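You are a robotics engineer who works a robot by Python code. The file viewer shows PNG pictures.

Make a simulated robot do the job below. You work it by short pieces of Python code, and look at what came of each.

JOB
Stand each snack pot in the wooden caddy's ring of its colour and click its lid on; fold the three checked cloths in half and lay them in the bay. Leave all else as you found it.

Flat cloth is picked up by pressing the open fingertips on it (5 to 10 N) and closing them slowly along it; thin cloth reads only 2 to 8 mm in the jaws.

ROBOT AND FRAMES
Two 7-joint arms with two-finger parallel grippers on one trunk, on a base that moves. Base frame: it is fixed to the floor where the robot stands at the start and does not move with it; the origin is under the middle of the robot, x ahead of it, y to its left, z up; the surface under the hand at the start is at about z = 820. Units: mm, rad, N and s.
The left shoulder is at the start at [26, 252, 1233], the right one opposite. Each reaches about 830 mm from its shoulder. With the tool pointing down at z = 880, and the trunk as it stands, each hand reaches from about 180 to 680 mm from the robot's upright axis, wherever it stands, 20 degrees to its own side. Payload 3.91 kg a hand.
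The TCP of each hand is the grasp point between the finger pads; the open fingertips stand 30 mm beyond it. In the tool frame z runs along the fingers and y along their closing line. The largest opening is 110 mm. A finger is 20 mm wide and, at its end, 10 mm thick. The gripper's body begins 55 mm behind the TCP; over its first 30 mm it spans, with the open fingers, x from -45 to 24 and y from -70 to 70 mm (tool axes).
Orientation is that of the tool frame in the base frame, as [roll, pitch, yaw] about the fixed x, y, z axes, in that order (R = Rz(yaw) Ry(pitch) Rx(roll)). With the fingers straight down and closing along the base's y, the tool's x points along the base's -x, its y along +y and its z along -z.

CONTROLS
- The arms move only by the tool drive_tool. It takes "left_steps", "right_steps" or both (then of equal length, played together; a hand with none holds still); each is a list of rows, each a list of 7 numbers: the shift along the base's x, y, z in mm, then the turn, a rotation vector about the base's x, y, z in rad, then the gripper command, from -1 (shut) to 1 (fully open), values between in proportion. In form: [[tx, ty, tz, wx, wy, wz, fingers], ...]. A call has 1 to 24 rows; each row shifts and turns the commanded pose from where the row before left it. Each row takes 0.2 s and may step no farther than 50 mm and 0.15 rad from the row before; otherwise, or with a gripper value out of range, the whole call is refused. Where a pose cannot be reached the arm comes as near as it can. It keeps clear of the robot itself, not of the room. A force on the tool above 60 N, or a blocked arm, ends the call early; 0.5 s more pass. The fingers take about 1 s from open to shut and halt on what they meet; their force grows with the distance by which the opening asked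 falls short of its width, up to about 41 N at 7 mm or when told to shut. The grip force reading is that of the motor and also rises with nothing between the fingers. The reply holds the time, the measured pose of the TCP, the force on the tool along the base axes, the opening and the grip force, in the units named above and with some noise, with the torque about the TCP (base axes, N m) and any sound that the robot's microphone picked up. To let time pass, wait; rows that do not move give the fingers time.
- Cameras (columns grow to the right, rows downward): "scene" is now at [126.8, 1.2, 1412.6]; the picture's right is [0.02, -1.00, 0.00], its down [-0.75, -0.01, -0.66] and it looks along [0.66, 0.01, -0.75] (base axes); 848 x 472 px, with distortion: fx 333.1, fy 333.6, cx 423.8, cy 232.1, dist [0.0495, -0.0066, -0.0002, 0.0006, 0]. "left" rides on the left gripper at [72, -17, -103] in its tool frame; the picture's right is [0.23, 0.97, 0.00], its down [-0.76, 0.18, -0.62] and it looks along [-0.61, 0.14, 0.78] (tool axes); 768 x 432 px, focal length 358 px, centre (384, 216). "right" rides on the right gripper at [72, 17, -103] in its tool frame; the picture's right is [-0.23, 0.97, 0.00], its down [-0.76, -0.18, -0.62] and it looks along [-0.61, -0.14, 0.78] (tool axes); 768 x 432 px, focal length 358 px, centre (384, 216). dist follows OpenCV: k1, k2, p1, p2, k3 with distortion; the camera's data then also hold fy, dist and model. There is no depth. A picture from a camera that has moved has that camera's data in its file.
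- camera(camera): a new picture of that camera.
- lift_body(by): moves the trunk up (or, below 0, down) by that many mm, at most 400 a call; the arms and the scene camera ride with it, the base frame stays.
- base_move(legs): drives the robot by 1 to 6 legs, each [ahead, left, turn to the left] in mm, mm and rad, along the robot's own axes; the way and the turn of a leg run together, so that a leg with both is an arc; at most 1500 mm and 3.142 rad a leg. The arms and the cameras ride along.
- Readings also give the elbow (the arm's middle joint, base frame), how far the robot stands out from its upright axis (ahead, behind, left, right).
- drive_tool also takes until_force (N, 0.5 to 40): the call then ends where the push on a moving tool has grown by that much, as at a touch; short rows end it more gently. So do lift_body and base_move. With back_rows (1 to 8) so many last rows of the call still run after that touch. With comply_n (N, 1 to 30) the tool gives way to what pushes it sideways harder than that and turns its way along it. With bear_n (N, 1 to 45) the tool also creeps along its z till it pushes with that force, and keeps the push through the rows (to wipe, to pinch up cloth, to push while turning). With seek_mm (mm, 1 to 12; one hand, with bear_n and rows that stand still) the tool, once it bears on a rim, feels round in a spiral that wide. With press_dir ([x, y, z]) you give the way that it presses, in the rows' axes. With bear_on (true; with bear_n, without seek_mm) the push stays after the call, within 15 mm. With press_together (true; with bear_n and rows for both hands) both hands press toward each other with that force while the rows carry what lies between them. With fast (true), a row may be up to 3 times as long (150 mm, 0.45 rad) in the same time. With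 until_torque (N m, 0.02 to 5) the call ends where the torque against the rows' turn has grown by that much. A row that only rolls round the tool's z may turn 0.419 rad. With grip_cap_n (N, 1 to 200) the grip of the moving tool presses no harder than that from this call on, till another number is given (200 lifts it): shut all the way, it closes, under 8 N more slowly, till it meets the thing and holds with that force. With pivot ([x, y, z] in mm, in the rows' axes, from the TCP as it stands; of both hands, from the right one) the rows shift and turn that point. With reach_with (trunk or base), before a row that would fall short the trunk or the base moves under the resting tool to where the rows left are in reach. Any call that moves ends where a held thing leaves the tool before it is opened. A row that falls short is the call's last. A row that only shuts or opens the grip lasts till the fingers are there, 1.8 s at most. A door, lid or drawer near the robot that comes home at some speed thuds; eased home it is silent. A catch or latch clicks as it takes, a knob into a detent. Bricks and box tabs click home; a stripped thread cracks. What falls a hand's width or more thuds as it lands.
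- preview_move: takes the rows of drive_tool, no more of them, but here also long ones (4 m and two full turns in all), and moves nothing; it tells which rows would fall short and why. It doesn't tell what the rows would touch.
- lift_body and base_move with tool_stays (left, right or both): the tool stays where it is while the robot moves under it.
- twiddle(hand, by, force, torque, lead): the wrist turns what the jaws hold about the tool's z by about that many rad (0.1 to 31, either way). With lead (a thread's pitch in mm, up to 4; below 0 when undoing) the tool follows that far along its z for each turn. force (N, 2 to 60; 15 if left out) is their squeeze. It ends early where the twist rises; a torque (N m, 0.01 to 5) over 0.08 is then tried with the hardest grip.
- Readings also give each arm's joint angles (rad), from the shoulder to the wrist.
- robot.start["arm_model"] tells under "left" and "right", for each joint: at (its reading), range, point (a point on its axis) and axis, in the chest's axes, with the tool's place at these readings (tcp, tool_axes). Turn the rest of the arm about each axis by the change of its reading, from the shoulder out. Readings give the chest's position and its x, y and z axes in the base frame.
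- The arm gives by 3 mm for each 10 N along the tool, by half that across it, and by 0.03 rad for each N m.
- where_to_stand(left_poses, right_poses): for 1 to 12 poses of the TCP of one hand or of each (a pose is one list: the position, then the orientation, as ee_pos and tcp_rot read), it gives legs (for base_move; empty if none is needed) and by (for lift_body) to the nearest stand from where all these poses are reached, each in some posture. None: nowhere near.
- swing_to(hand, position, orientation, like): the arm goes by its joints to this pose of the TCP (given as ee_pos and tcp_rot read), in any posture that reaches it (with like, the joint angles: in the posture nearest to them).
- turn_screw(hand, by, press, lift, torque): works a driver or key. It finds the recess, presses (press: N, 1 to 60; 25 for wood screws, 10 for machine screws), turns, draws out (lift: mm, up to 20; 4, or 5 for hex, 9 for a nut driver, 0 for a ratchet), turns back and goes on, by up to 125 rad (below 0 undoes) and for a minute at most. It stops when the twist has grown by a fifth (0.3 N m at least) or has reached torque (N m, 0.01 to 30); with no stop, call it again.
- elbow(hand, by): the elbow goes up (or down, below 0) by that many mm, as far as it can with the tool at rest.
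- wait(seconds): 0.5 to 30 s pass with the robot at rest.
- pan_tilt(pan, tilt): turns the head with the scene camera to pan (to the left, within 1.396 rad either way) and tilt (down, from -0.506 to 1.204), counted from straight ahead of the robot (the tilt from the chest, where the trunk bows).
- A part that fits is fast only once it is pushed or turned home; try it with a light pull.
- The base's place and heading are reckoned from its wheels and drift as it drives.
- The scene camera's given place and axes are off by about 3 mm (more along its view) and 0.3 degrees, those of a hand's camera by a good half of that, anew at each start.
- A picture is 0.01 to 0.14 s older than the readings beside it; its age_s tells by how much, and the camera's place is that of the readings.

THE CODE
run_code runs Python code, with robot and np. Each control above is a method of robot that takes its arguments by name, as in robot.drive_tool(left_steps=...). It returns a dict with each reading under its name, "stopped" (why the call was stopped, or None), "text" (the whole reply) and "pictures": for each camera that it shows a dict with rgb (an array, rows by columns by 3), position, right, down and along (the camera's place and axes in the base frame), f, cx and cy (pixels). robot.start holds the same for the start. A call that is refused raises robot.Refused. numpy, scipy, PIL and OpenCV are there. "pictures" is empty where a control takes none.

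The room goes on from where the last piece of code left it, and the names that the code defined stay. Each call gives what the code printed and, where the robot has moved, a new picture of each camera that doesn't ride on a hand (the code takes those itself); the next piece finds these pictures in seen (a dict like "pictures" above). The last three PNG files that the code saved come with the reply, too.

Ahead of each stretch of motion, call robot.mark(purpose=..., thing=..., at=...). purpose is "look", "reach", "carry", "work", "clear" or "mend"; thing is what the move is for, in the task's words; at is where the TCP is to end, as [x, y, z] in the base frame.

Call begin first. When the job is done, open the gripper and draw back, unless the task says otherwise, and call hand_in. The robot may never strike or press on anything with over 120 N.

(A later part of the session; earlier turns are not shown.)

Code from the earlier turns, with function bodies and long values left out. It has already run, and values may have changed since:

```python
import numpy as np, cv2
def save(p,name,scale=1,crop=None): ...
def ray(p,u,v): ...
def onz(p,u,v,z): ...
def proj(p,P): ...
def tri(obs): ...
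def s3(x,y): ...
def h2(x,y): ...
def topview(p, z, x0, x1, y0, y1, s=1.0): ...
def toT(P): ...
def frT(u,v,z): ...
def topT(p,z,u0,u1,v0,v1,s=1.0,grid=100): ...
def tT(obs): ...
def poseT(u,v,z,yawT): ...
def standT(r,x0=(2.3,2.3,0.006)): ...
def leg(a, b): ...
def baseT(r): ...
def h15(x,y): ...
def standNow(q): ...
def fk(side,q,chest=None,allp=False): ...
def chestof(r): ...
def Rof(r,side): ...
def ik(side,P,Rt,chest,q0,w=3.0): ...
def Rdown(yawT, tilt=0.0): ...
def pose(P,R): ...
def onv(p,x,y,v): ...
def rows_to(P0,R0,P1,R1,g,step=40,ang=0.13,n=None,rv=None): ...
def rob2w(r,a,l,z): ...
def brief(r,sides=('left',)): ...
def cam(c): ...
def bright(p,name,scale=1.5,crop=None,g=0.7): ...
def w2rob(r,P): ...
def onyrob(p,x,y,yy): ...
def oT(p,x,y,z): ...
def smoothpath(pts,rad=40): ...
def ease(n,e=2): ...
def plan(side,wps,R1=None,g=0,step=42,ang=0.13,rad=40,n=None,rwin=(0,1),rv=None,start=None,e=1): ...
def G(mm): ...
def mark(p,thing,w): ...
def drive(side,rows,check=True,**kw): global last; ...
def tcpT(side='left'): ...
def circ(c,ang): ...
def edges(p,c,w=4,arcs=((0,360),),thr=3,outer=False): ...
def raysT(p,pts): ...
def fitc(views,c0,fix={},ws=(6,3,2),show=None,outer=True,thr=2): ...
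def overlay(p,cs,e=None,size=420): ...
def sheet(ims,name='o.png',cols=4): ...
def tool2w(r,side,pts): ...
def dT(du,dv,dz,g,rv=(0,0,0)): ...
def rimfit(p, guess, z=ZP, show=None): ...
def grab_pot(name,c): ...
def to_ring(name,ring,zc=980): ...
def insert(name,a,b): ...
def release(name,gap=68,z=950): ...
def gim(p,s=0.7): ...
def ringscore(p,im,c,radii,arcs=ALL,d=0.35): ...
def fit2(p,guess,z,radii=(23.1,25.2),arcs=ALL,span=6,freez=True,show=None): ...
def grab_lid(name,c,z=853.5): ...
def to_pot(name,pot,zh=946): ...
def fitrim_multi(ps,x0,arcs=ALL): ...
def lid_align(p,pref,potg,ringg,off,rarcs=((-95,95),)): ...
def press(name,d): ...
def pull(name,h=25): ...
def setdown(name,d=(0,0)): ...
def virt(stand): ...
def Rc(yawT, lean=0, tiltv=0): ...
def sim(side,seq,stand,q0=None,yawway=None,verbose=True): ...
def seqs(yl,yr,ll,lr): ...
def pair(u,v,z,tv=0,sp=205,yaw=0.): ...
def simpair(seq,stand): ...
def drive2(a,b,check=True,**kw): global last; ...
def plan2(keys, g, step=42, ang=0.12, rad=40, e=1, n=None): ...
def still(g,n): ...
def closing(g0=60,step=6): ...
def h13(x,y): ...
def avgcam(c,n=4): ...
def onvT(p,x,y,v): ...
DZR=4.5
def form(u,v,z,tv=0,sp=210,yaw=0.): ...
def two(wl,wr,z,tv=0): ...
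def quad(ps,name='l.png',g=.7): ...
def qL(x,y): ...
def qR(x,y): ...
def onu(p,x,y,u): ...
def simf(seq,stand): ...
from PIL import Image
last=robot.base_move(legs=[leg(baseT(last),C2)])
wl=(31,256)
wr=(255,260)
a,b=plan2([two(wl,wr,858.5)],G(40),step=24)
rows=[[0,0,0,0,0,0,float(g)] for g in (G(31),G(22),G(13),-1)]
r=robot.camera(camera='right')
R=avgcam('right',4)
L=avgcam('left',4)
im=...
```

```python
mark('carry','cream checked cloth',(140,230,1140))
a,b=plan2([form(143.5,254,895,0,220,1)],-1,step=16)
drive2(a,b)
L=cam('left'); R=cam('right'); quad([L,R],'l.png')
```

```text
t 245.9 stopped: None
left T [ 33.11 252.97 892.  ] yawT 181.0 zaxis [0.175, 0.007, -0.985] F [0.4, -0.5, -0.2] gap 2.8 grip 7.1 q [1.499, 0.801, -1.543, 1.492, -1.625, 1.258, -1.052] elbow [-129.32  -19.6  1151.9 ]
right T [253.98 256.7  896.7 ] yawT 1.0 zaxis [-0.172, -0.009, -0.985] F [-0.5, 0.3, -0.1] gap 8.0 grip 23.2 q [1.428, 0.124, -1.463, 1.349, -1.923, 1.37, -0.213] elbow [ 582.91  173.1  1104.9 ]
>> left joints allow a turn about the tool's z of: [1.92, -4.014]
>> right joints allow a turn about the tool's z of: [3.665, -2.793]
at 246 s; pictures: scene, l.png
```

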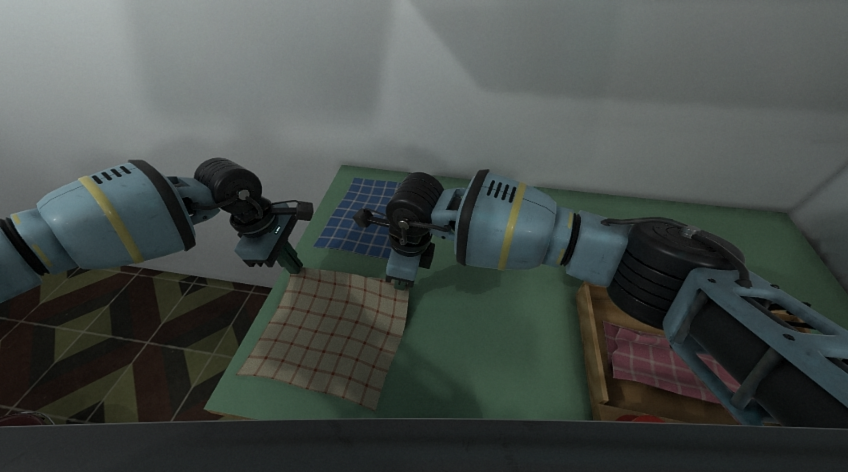

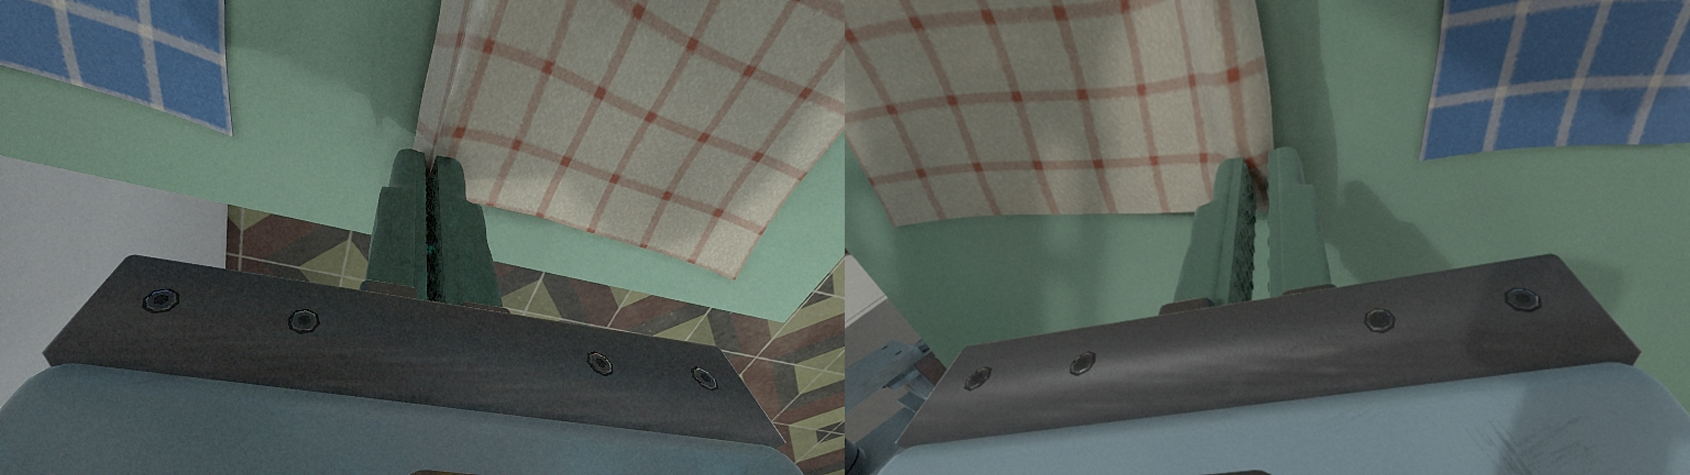

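```python
mark('carry','cream checked cloth',(303,239,1140))
keys=[form(145,205,1000,2,220,0.5),form(190,200,1120,4,220,4),form(400,290,1140,6,220,27.6)]
a,b=plan2(keys,-1,step=28,rad=60)
print(len(a), robot.preview_move(left_steps=a[:24],right_steps=b[:24])['text'])
```

```text
18 every row is in reach
at 246 s; pictures: scene
```

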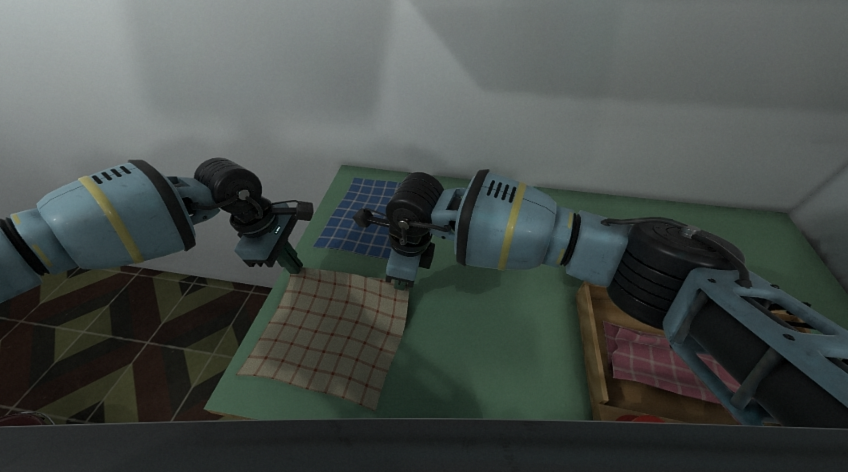

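```python
drive2(a,b,check=False)
S=avgcam('scene',2); bright(S,'s.png',1.6)
L=cam('left'); R=cam('right'); quad([L,R],'l.png')
```

```text
t 250.1 stopped: None
left T [ 303.01  238.97 1138.9 ] yawT 206.7 zaxis [0.106, 0.175, -0.979] F [0.1, -0.6, -0.4] gap 2.8 grip 6.5 q [1.948, 0.304, -1.45, 1.723, -1.557, 1.555, 0.162] elbow [   2.66   86.62 1278.  ]
right T [ 498.06  340.59 1143.4 ] yawT 28.2 zaxis [-0.203, 0.01, -0.979] F [0.0, -0.1, 0.2] gap 8.0 grip 22.1 q [1.714, 0.695, -1.124, 1.592, -1.55, 1.77, -0.993] elbow [ 767.35  166.96 1217.1 ]
>> left joints allow a turn about the tool's z of: [3.142, -2.793]
>> right joints allow a turn about the tool's z of: [4.014, -1.92]
at 252 s; pictures: scene, s.png, l.png
```

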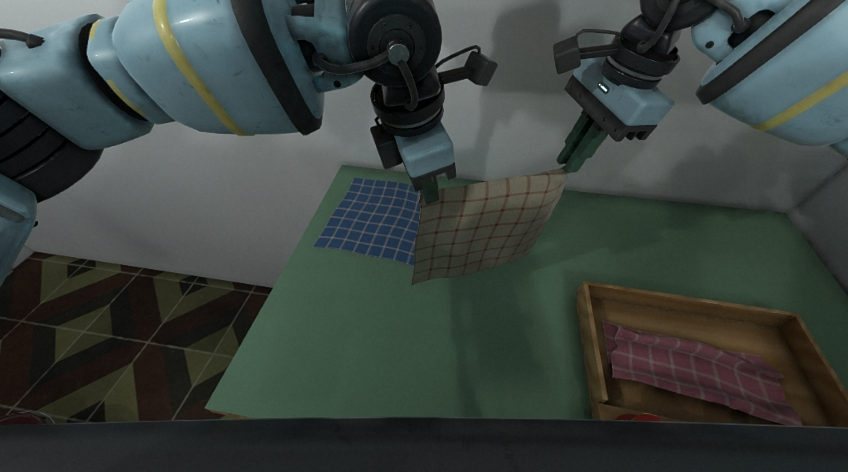

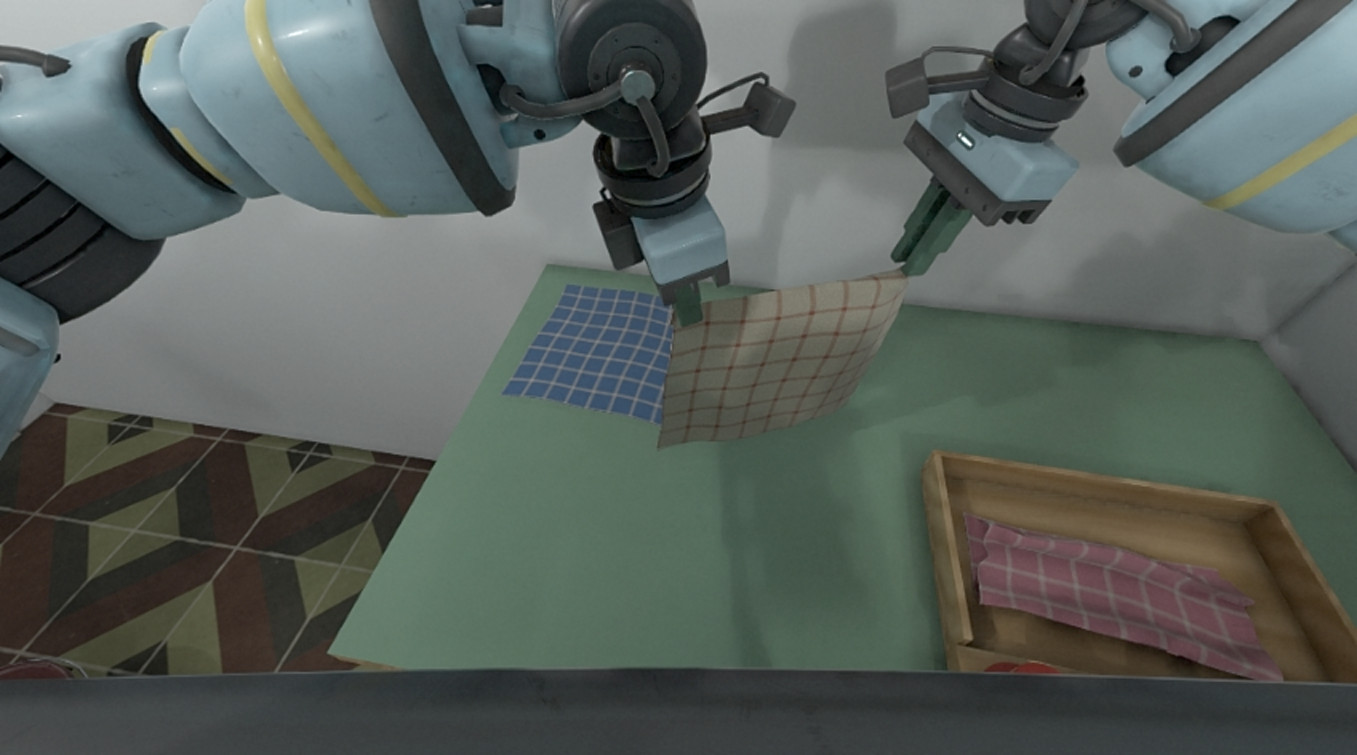

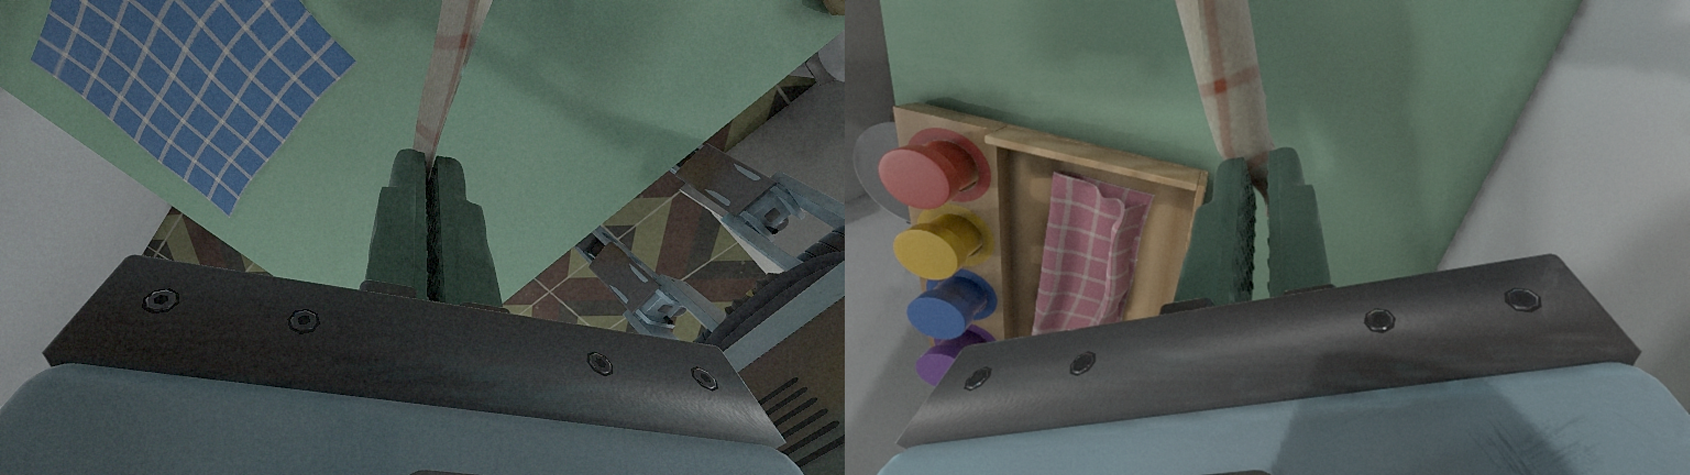

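```python
mark('carry','cream checked cloth',(533,222,1140))
last=robot.base_move(legs=[leg(baseT(last),(401,-207,72))]); brief(last,('left','right')); print(baseT(last))
S=avgcam('scene',2); bright(S,'s.png',1.6)
L=cam('left'); R=cam('right'); quad([L,R],'l.png')
Image.fromarray(np.hstack([topT(L,868,520,1000,20,380,1.6,50),topT(R,868+DZR,520,1000,20,380,1.6,50)])).save('t.png')
```

```text
t 253.8 stopped: None
left T [ 531.43  221.6  1138.8 ] yawT 179.5 zaxis [0.173, 0.108, -0.979] F [0.1, -0.7, -0.2] gap 2.8 grip 6.1 q [1.948, 0.304, -1.45, 1.723, -1.557, 1.555, 0.162] elbow [ 193.98  223.03 1278.1 ]
right T [ 751.42  222.93 1143.4 ] yawT 1.6 zaxis [-0.177, 0.099, -0.979] F [0.1, -0.1, 0.0] gap 8.0 grip 23.2 q [1.714, 0.695, -1.124, 1.588, -1.548, 1.77, -1.002] elbow [ 911.26  -54.31 1217.  ]
(np.float64(395.9521553076319), np.float64(-203.090474191285), np.float64(72.5786522076171))
at 256 s; pictures: scene, s.png, l.png, t.png
```

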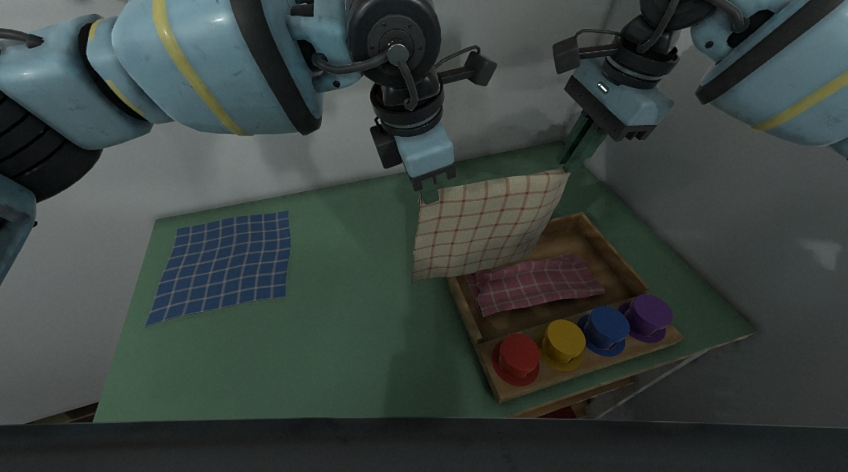

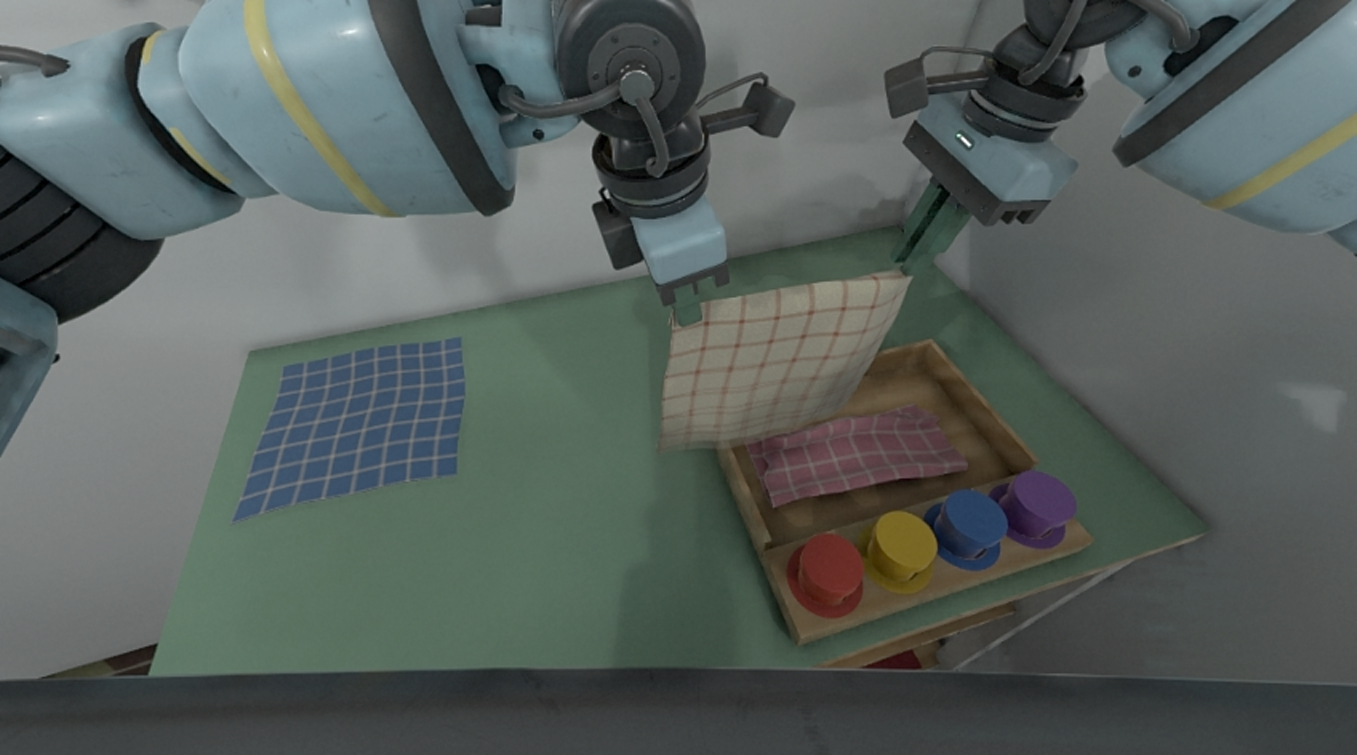

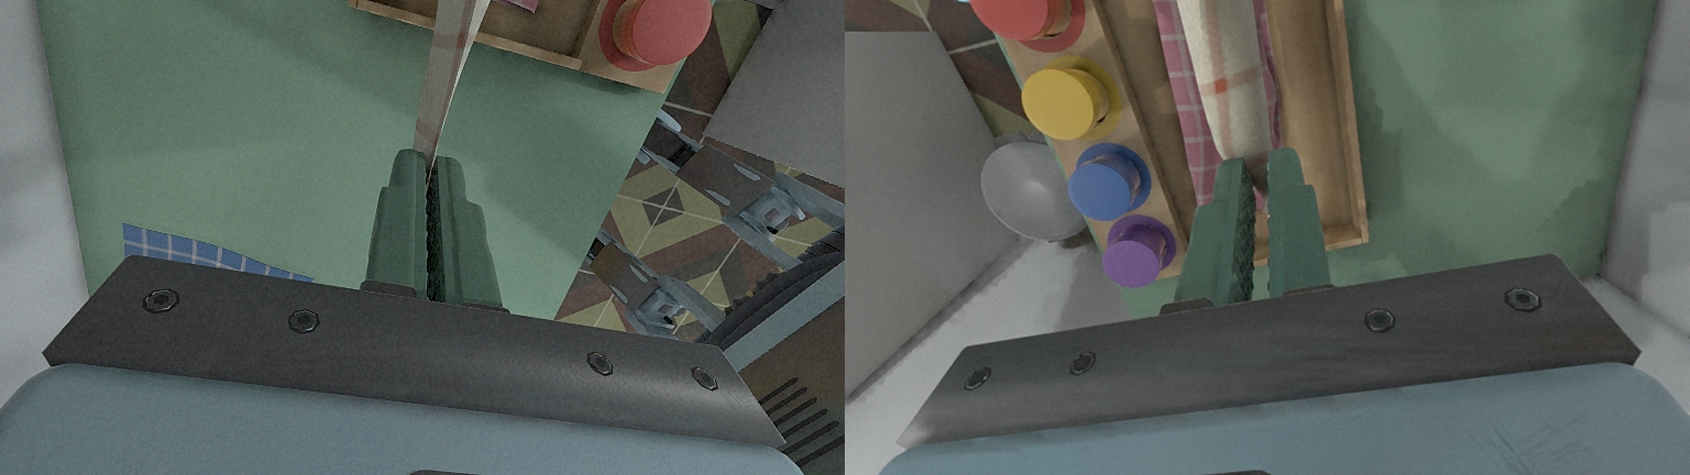

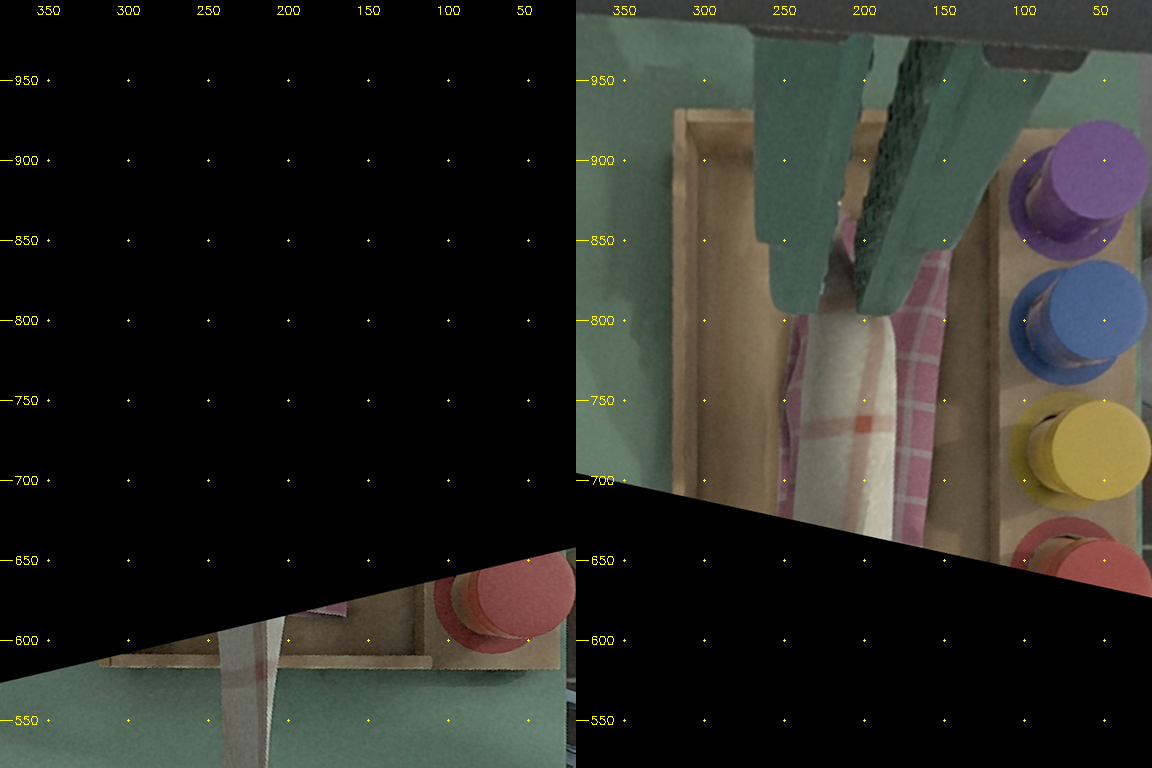

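```python
S=avgcam('scene',3); bright(S,'s.png',5,crop=(395,150,600,310))
L=avgcam('left',3); R=avgcam('right',3)
def drawT(p,pts,col):
    im=p['rgb'].copy()
    return im
for z in (885,890,895,900):
    print(z, oT(S,413,281,z), oT(S,526,257,z))
print('tips',proj(S,np.array([last['left_ee_pos']+30*Rof(last,'left')[:,2],last['right_ee_pos']+30*Rof(last,'right')[:,2]])))
```

```text
885 [518.35 245.55 885.  ] [745.61 233.09 885.  ]
890 [517.57 242.4  890.  ] [742.66 230.06 890.  ]
895 [516.78 239.25 895.  ] [739.72 227.03 895.  ]
900 [516.  236.1 900. ] [736.77 224.   900.  ]
tips [[426.45 196.99]
 [566.22 163.81]]
at 256 s; pictures: s.png
```

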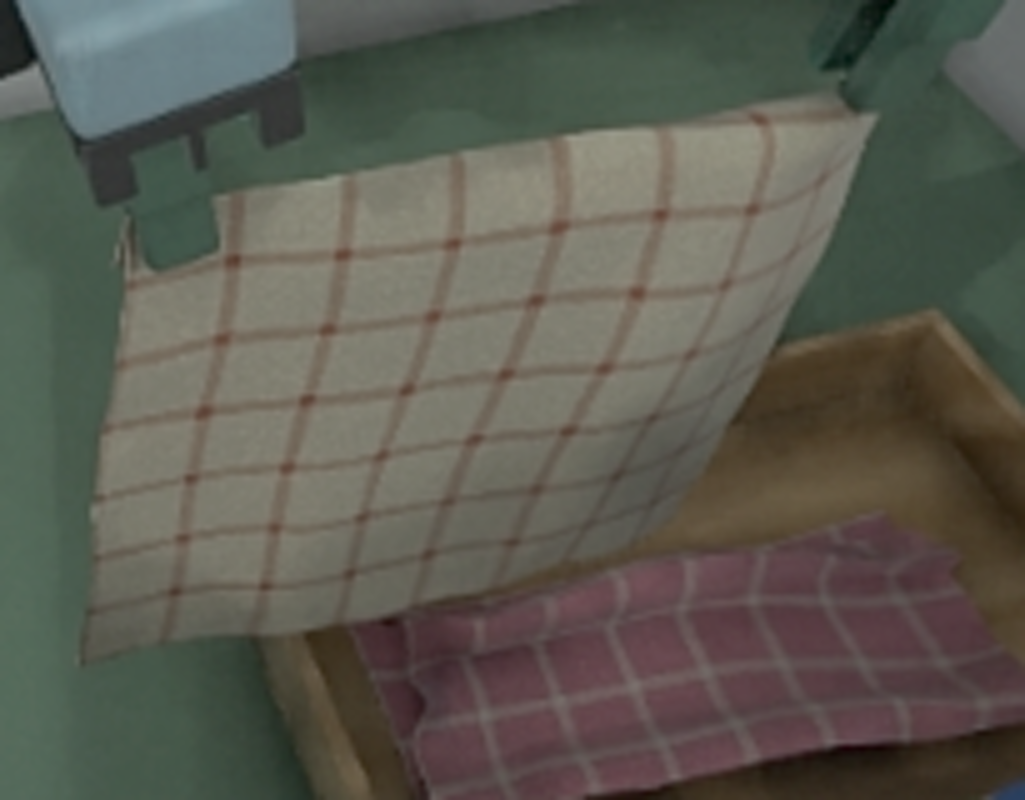

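```python
mark('carry','cream checked cloth',(645,291,1125))
a,b=plan2([form(730,272,1140,9,220),form(755,291,1125,10,220)],-1,step=22,e=2)
print(len(a)); drive2(a,b)
S=avgcam('scene',2); bright(S,'s.png',4,crop=(400,130,700,380))
L=cam('left'); R=cam('right'); quad([L,R],'l.png')
```

```text
9
t 258.9 stopped: None
left T [ 644.32  291.39 1126.1 ] yawT 178.3 zaxis [0.175, 0.17, -0.97] F [0.2, -0.7, -0.5] gap 2.8 grip 7.1 q [1.939, -0.065, -1.503, 1.066, -1.642, 1.485, -0.141] elbow [ 312.34  190.38 1274.  ]
right T [ 864.54  291.63 1130.2 ] yawT 1.8 zaxis [-0.171, 0.173, -0.97] F [-0.3, 0.0, 0.1] gap 8.0 grip 22.6 q [1.751, 0.63, -1.141, 1.084, -1.655, 1.691, -1.452] elbow [ 898.03  -37.3  1225.9 ]
>> left joints allow a turn about the tool's z of: [2.793, -3.142]
>> right joints allow a turn about the tool's z of: [4.363, -1.396]
at 260 s; pictures: scene, s.png, l.png
```

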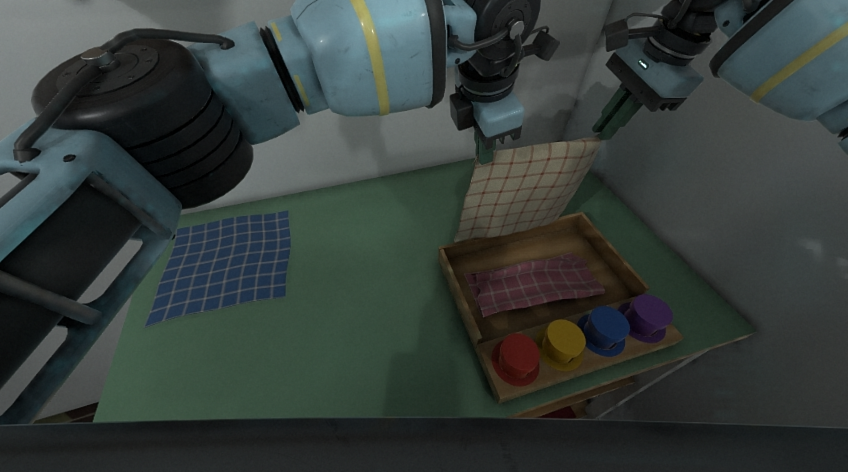

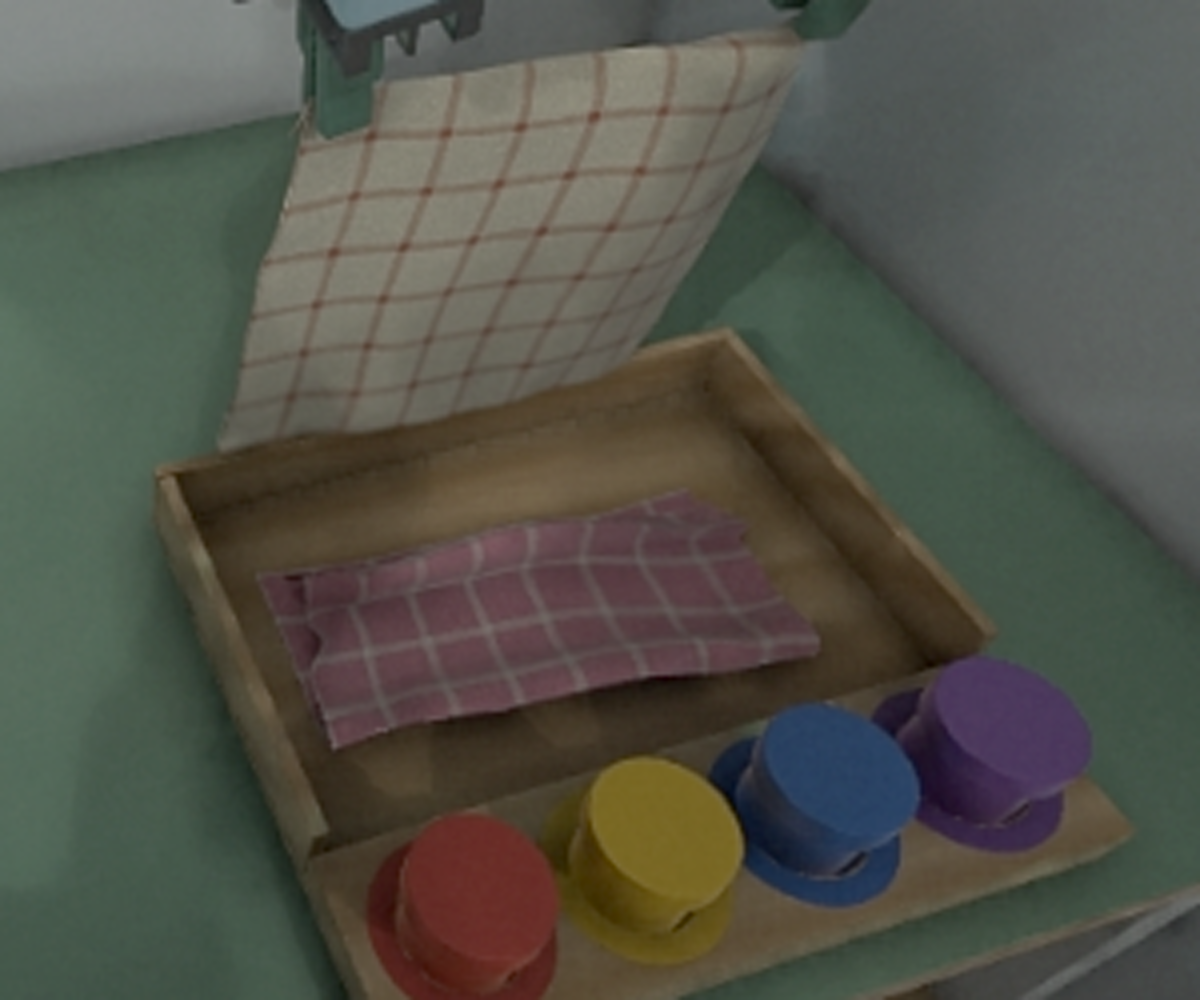

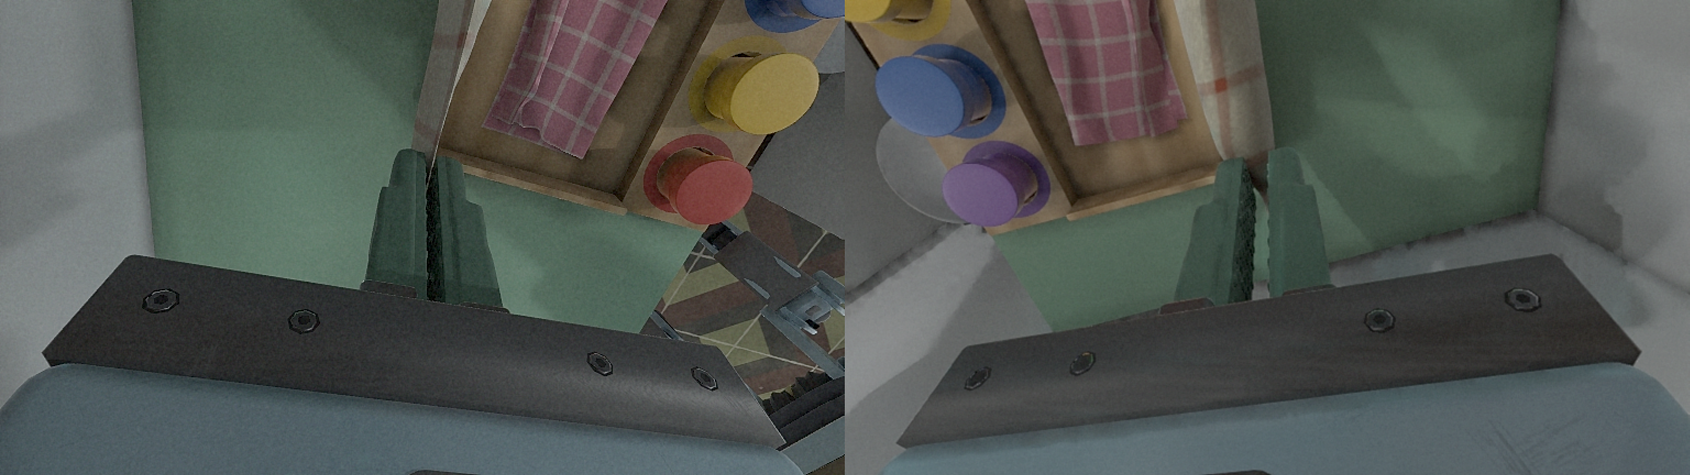

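```python
mark('work','cream checked cloth',(645,176,965))
keys=[form(755,279,1106,10,220),form(755,276,1078,10,220),form(755,250,1046,8,220),form(755,176,965,0,220)]
a,b=plan2(keys,-1,step=17,rad=15)
print(len(a)); drive2(a,b)
S=avgcam('scene',2); bright(S,'s.png',4,crop=(400,130,700,380))
L=avgcam('left',3); R=avgcam('right',3); quad([L,R],'l.png')
Image.fromarray(np.hstack([topT(L,833,580,940,100,340,2.4,20),topT(R,833+DZR,580,940,100,340,2.4,20)])).save('t.png')
```

```text
13
t 262.8 stopped: None
left T [644.66 176.14 964.6 ] yawT 180.2 zaxis [0.175, -0.005, -0.985] F [0.1, -0.7, 0.5] gap 2.8 grip 7.6 q [1.663, -0.04, -1.625, 1.367, -1.735, 1.318, 0.155] elbow [ 304.66  192.92 1180.  ]
right T [865.28 176.44 969.  ] yawT 359.8 zaxis [-0.177, -0.003, -0.984] F [0.4, 0.3, 0.1] gap 8.0 grip 23.5 q [1.415, 0.913, -1.199, 1.508, -1.642, 1.56, -1.323] elbow [ 944.07 -128.65 1154.  ]
>> left joints allow a turn about the tool's z of: [3.142, -3.142]
>> right joints allow a turn about the tool's z of: [4.363, -1.571]
at 263 s; pictures: scene, s.png, l.png, t.png
```

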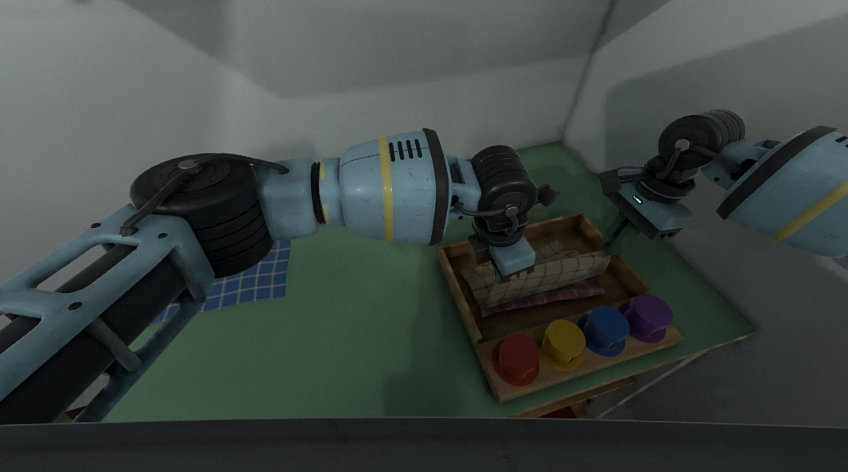

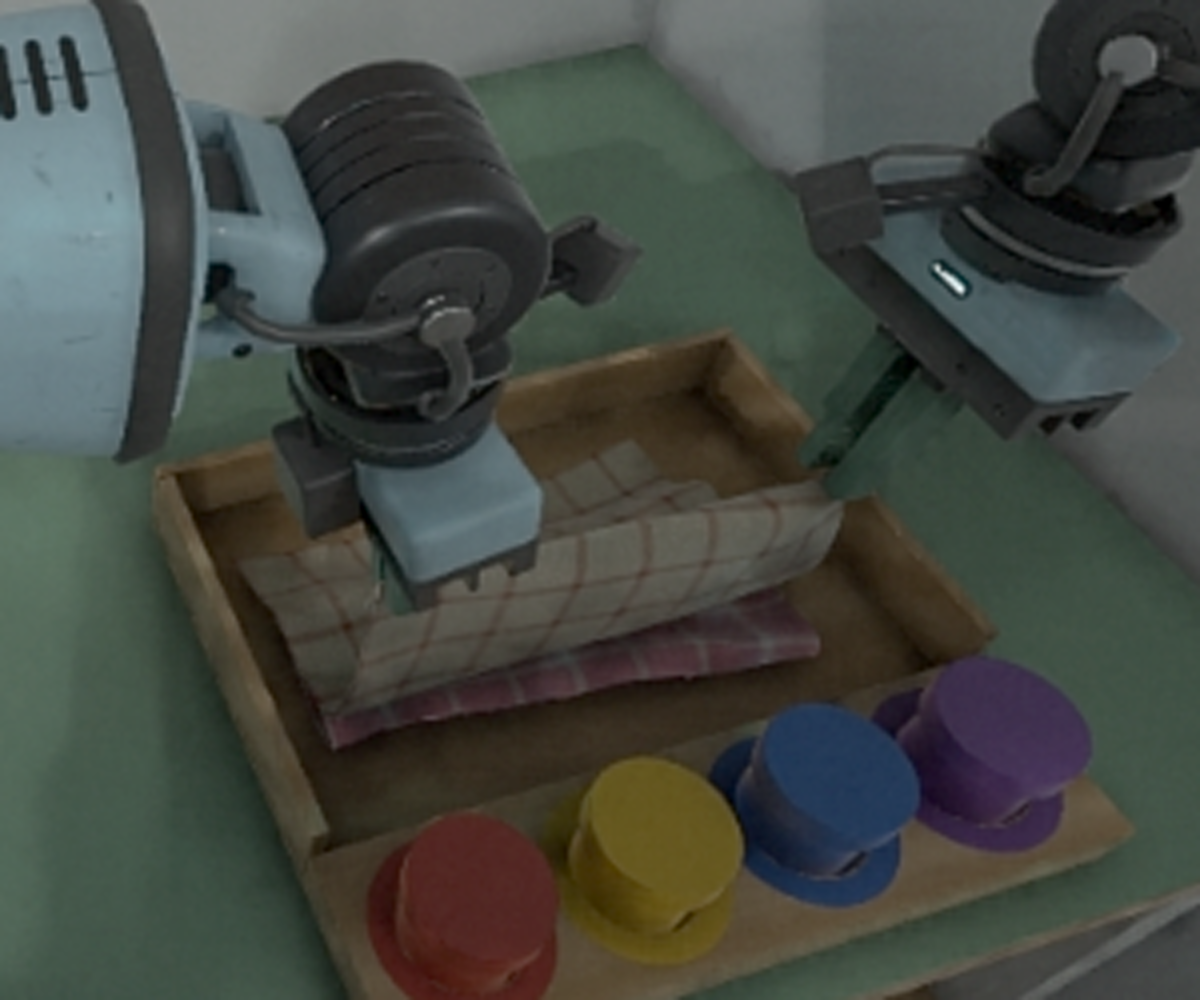

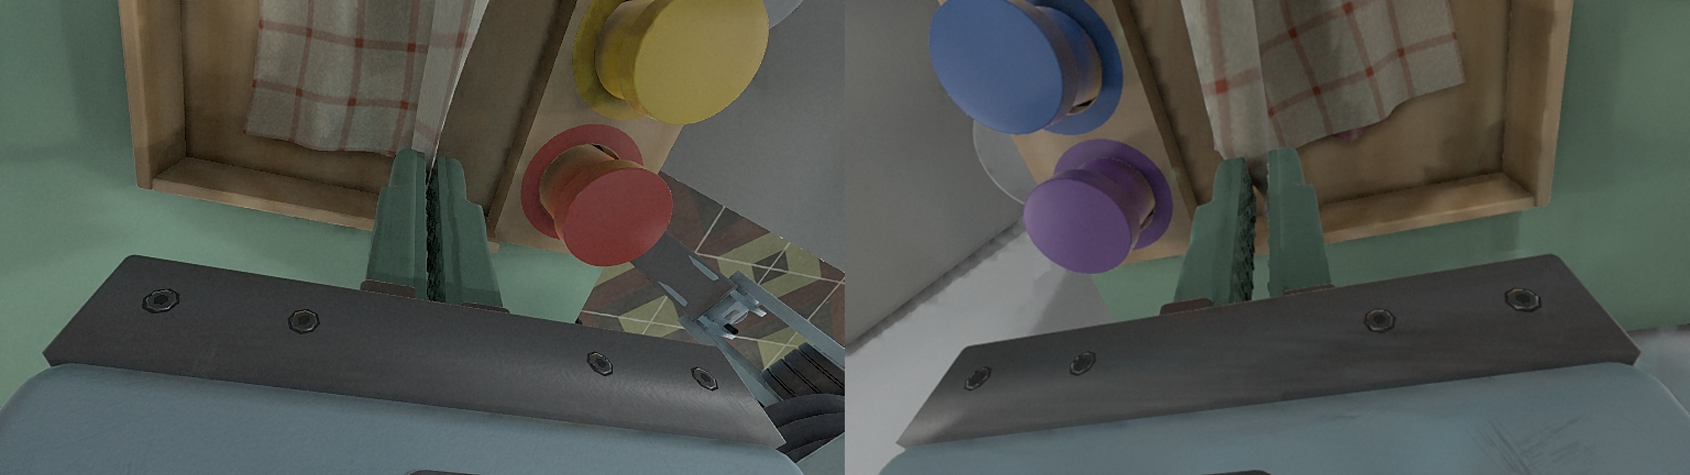

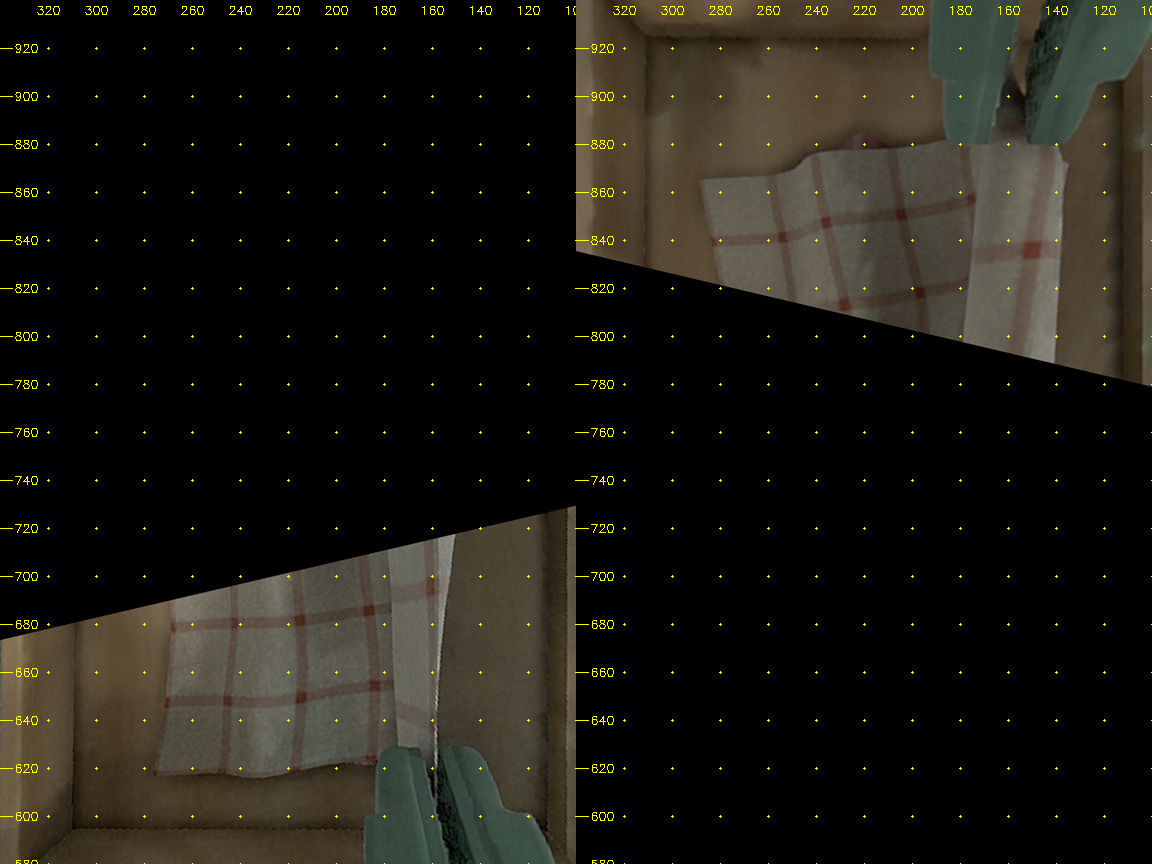

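```python
l0=np.array([645,176.]); r0=np.array([865,176.]); l1=np.array([632,262.]); r1=np.array([852,274.]); ov=np.array([0,5.])
def mix(f,z,o=0): return two(l0+(l1-l0)*f+o*ov, r0+(r1-r0)*f+o*ov, z)
mark('work','cream checked cloth',(632,262,875))
keys=[mix(.33,959),mix(.74,929),mix(1,894,1),mix(1,881,1),mix(1,875,0)]
a,b=plan2(keys,-1,step=15,rad=8)
print(len(a)); drive2(a,b)
S=avgcam('scene',2); bright(S,'s.png',4,crop=(400,130,700,380))
L=avgcam('left',3); R=avgcam('right',3); quad([L,R],'l.png')
```

```text
11
t 265.9 stopped: None
left T [632.39 262.42 875.3 ] yawT 182.6 zaxis [0.174, 0.014, -0.985] F [0.0, -0.9, 0.3] gap 2.8 grip 7.3 q [1.529, -0.072, -1.669, 0.983, -1.754, 1.178, -0.136] elbow [ 310.93  177.98 1135.  ]
right T [851.75 273.73 880.1 ] yawT 3.4 zaxis [-0.172, -0.002, -0.985] F [0.4, 0.1, 0.3] gap 8.0 grip 22.8 q [1.414, 0.515, -1.258, 0.873, -1.73, 1.426, -1.63] elbow [ 863.53  -29.29 1121.1 ]
>> left joints allow a turn about the tool's z of: [2.793, -3.142]
>> right joints allow a turn about the tool's z of: [4.712, -1.222]
at 266 s; pictures: scene, s.png, l.png
```

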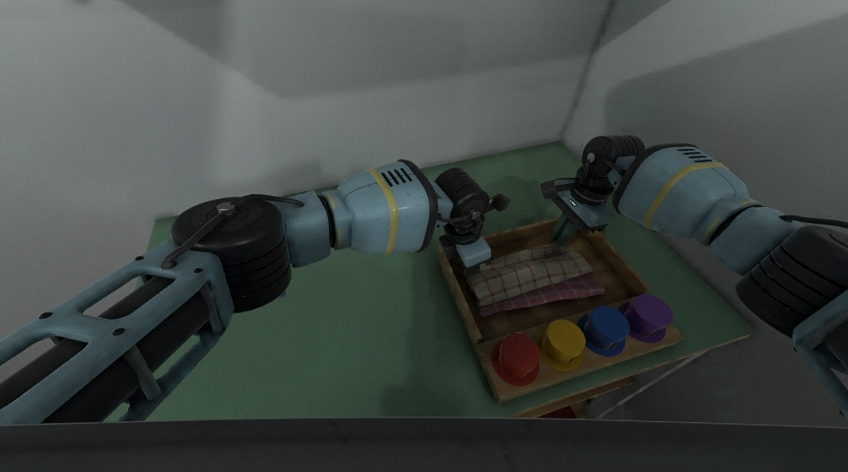

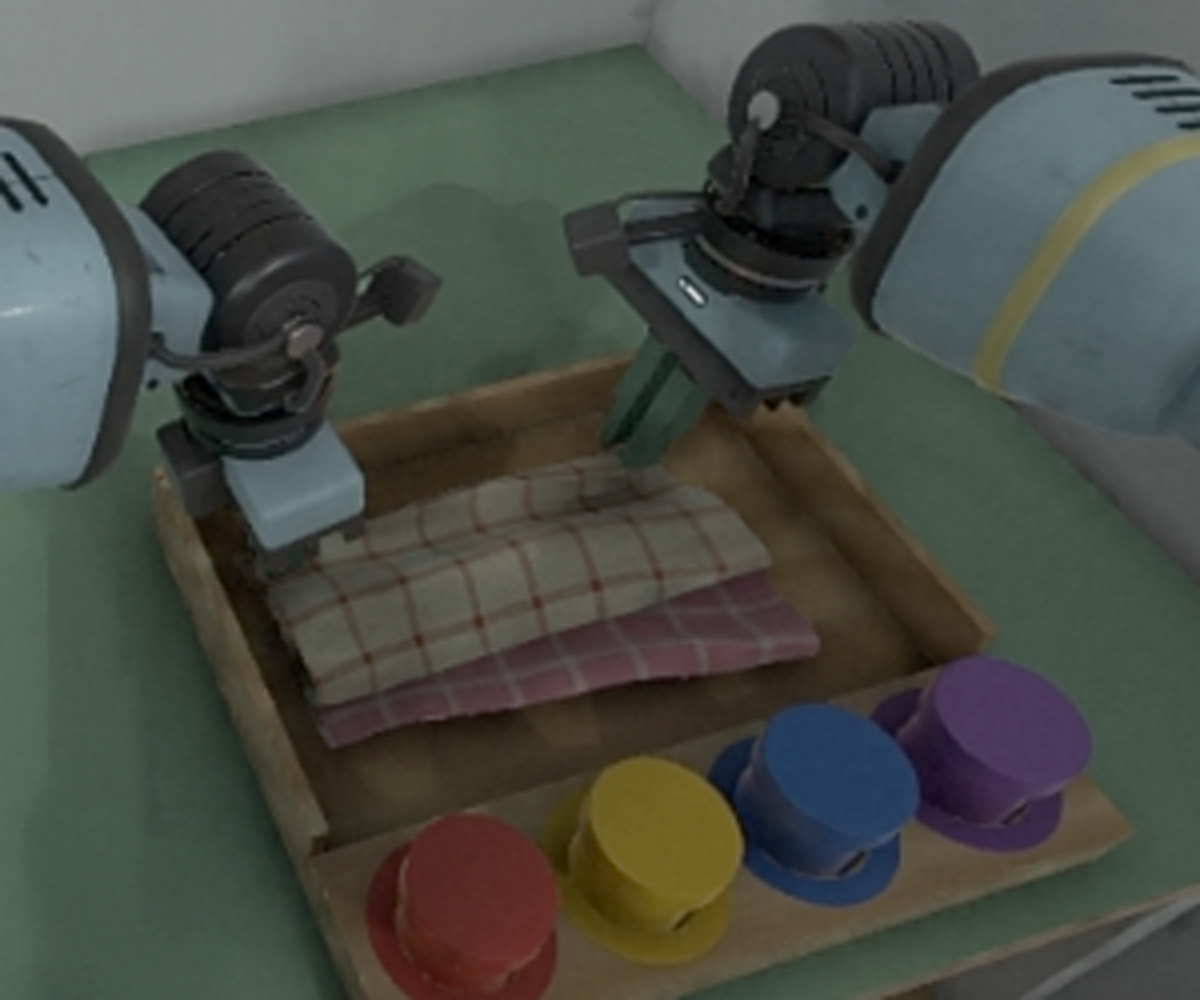

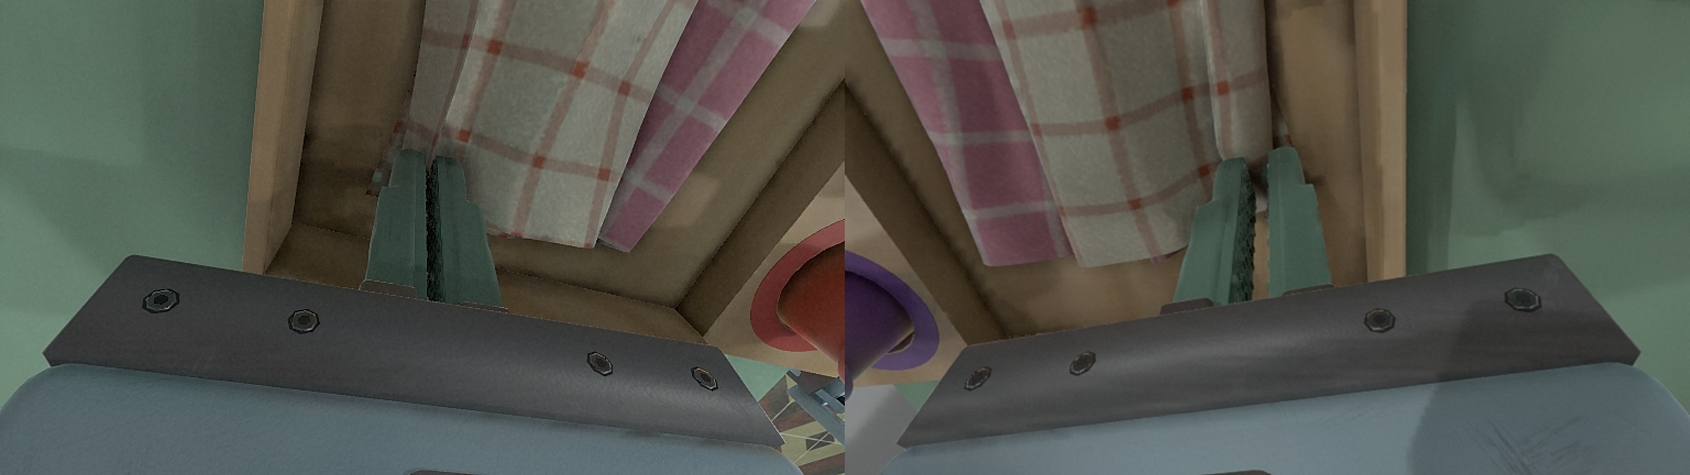

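```python
mark('clear','cream checked cloth',(632,250,985))
a=[dT(0,0,-1,G(14)),dT(0,0,0,G(26)),dT(0,0,0,G(34))]
b=[dT(0,0,-4,G(16)),dT(0,0,0,G(26)),dT(0,0,0,G(34))]
drive2(a,b,check=False)
a,b=plan2([two((632,262),(852,274),905),form(742,250,985,0,220,2)],G(34),step=26)
drive2(a,b)
S=avgcam('scene',2); bright(S,'s.png',4,crop=(400,130,700,380))
L=avgcam('left',3); R=avgcam('right',3); quad([L,R],'l.png')
Image.fromarray(np.hstack([topT(L,842,580,940,100,340,2.4,20),topT(R,842+DZR,580,940,100,340,2.4,20)])).save('t.png')
```

```text
t 266.7 stopped: None
left T [632.03 261.96 873.9 ] yawT 182.7 zaxis [0.173, 0.016, -0.985] F [-0.3, -0.3, 0.1] gap 33.8 grip 0.1 q [1.527, -0.072, -1.67, 0.984, -1.758, 1.175, -0.133] elbow [ 310.93  177.98 1135.  ]
right T [852.18 274.01 875.8 ] yawT 3.4 zaxis [-0.175, -0.009, -0.985] F [0.2, 0.4, 0.2] gap 33.8 grip 0.1 q [1.41, 0.504, -1.26, 0.852, -1.728, 1.426, -1.642] elbow [ 860.65  -27.2  1120.1 ]
>> left joints allow a turn about the tool's z of: [2.793, -3.142]
>> right joints allow a turn about the tool's z of: [4.712, -1.222]
t 268.4 stopped: None
left T [631.91 246.3  984.9 ] yawT 182.2 zaxis [0.172, 0.007, -0.985] F [-0.3, -0.5, 0.0] gap 34.0 grip 0.1 q [1.698, -0.007, -1.583, 1.204, -1.676, 1.344, -0.014] elbow [ 294.77  199.64 1191.9 ]
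right T [852.4  253.43 989.5 ] yawT 1.8 zaxis [-0.173, -0.009, -0.985] F [0.2, -0.1, 0.1] gap 33.8 grip 0.1 q [1.534, 0.661, -1.218, 1.162, -1.67, 1.621, -1.445] elbow [ 902.15  -52.77 1164.  ]
>> left joints allow a turn about the tool's z of: [2.967, -2.967]
>> right joints allow a turn about the tool's z of: [4.363, -1.571]
at 268 s; pictures: scene, s.png, l.png, t.png
```

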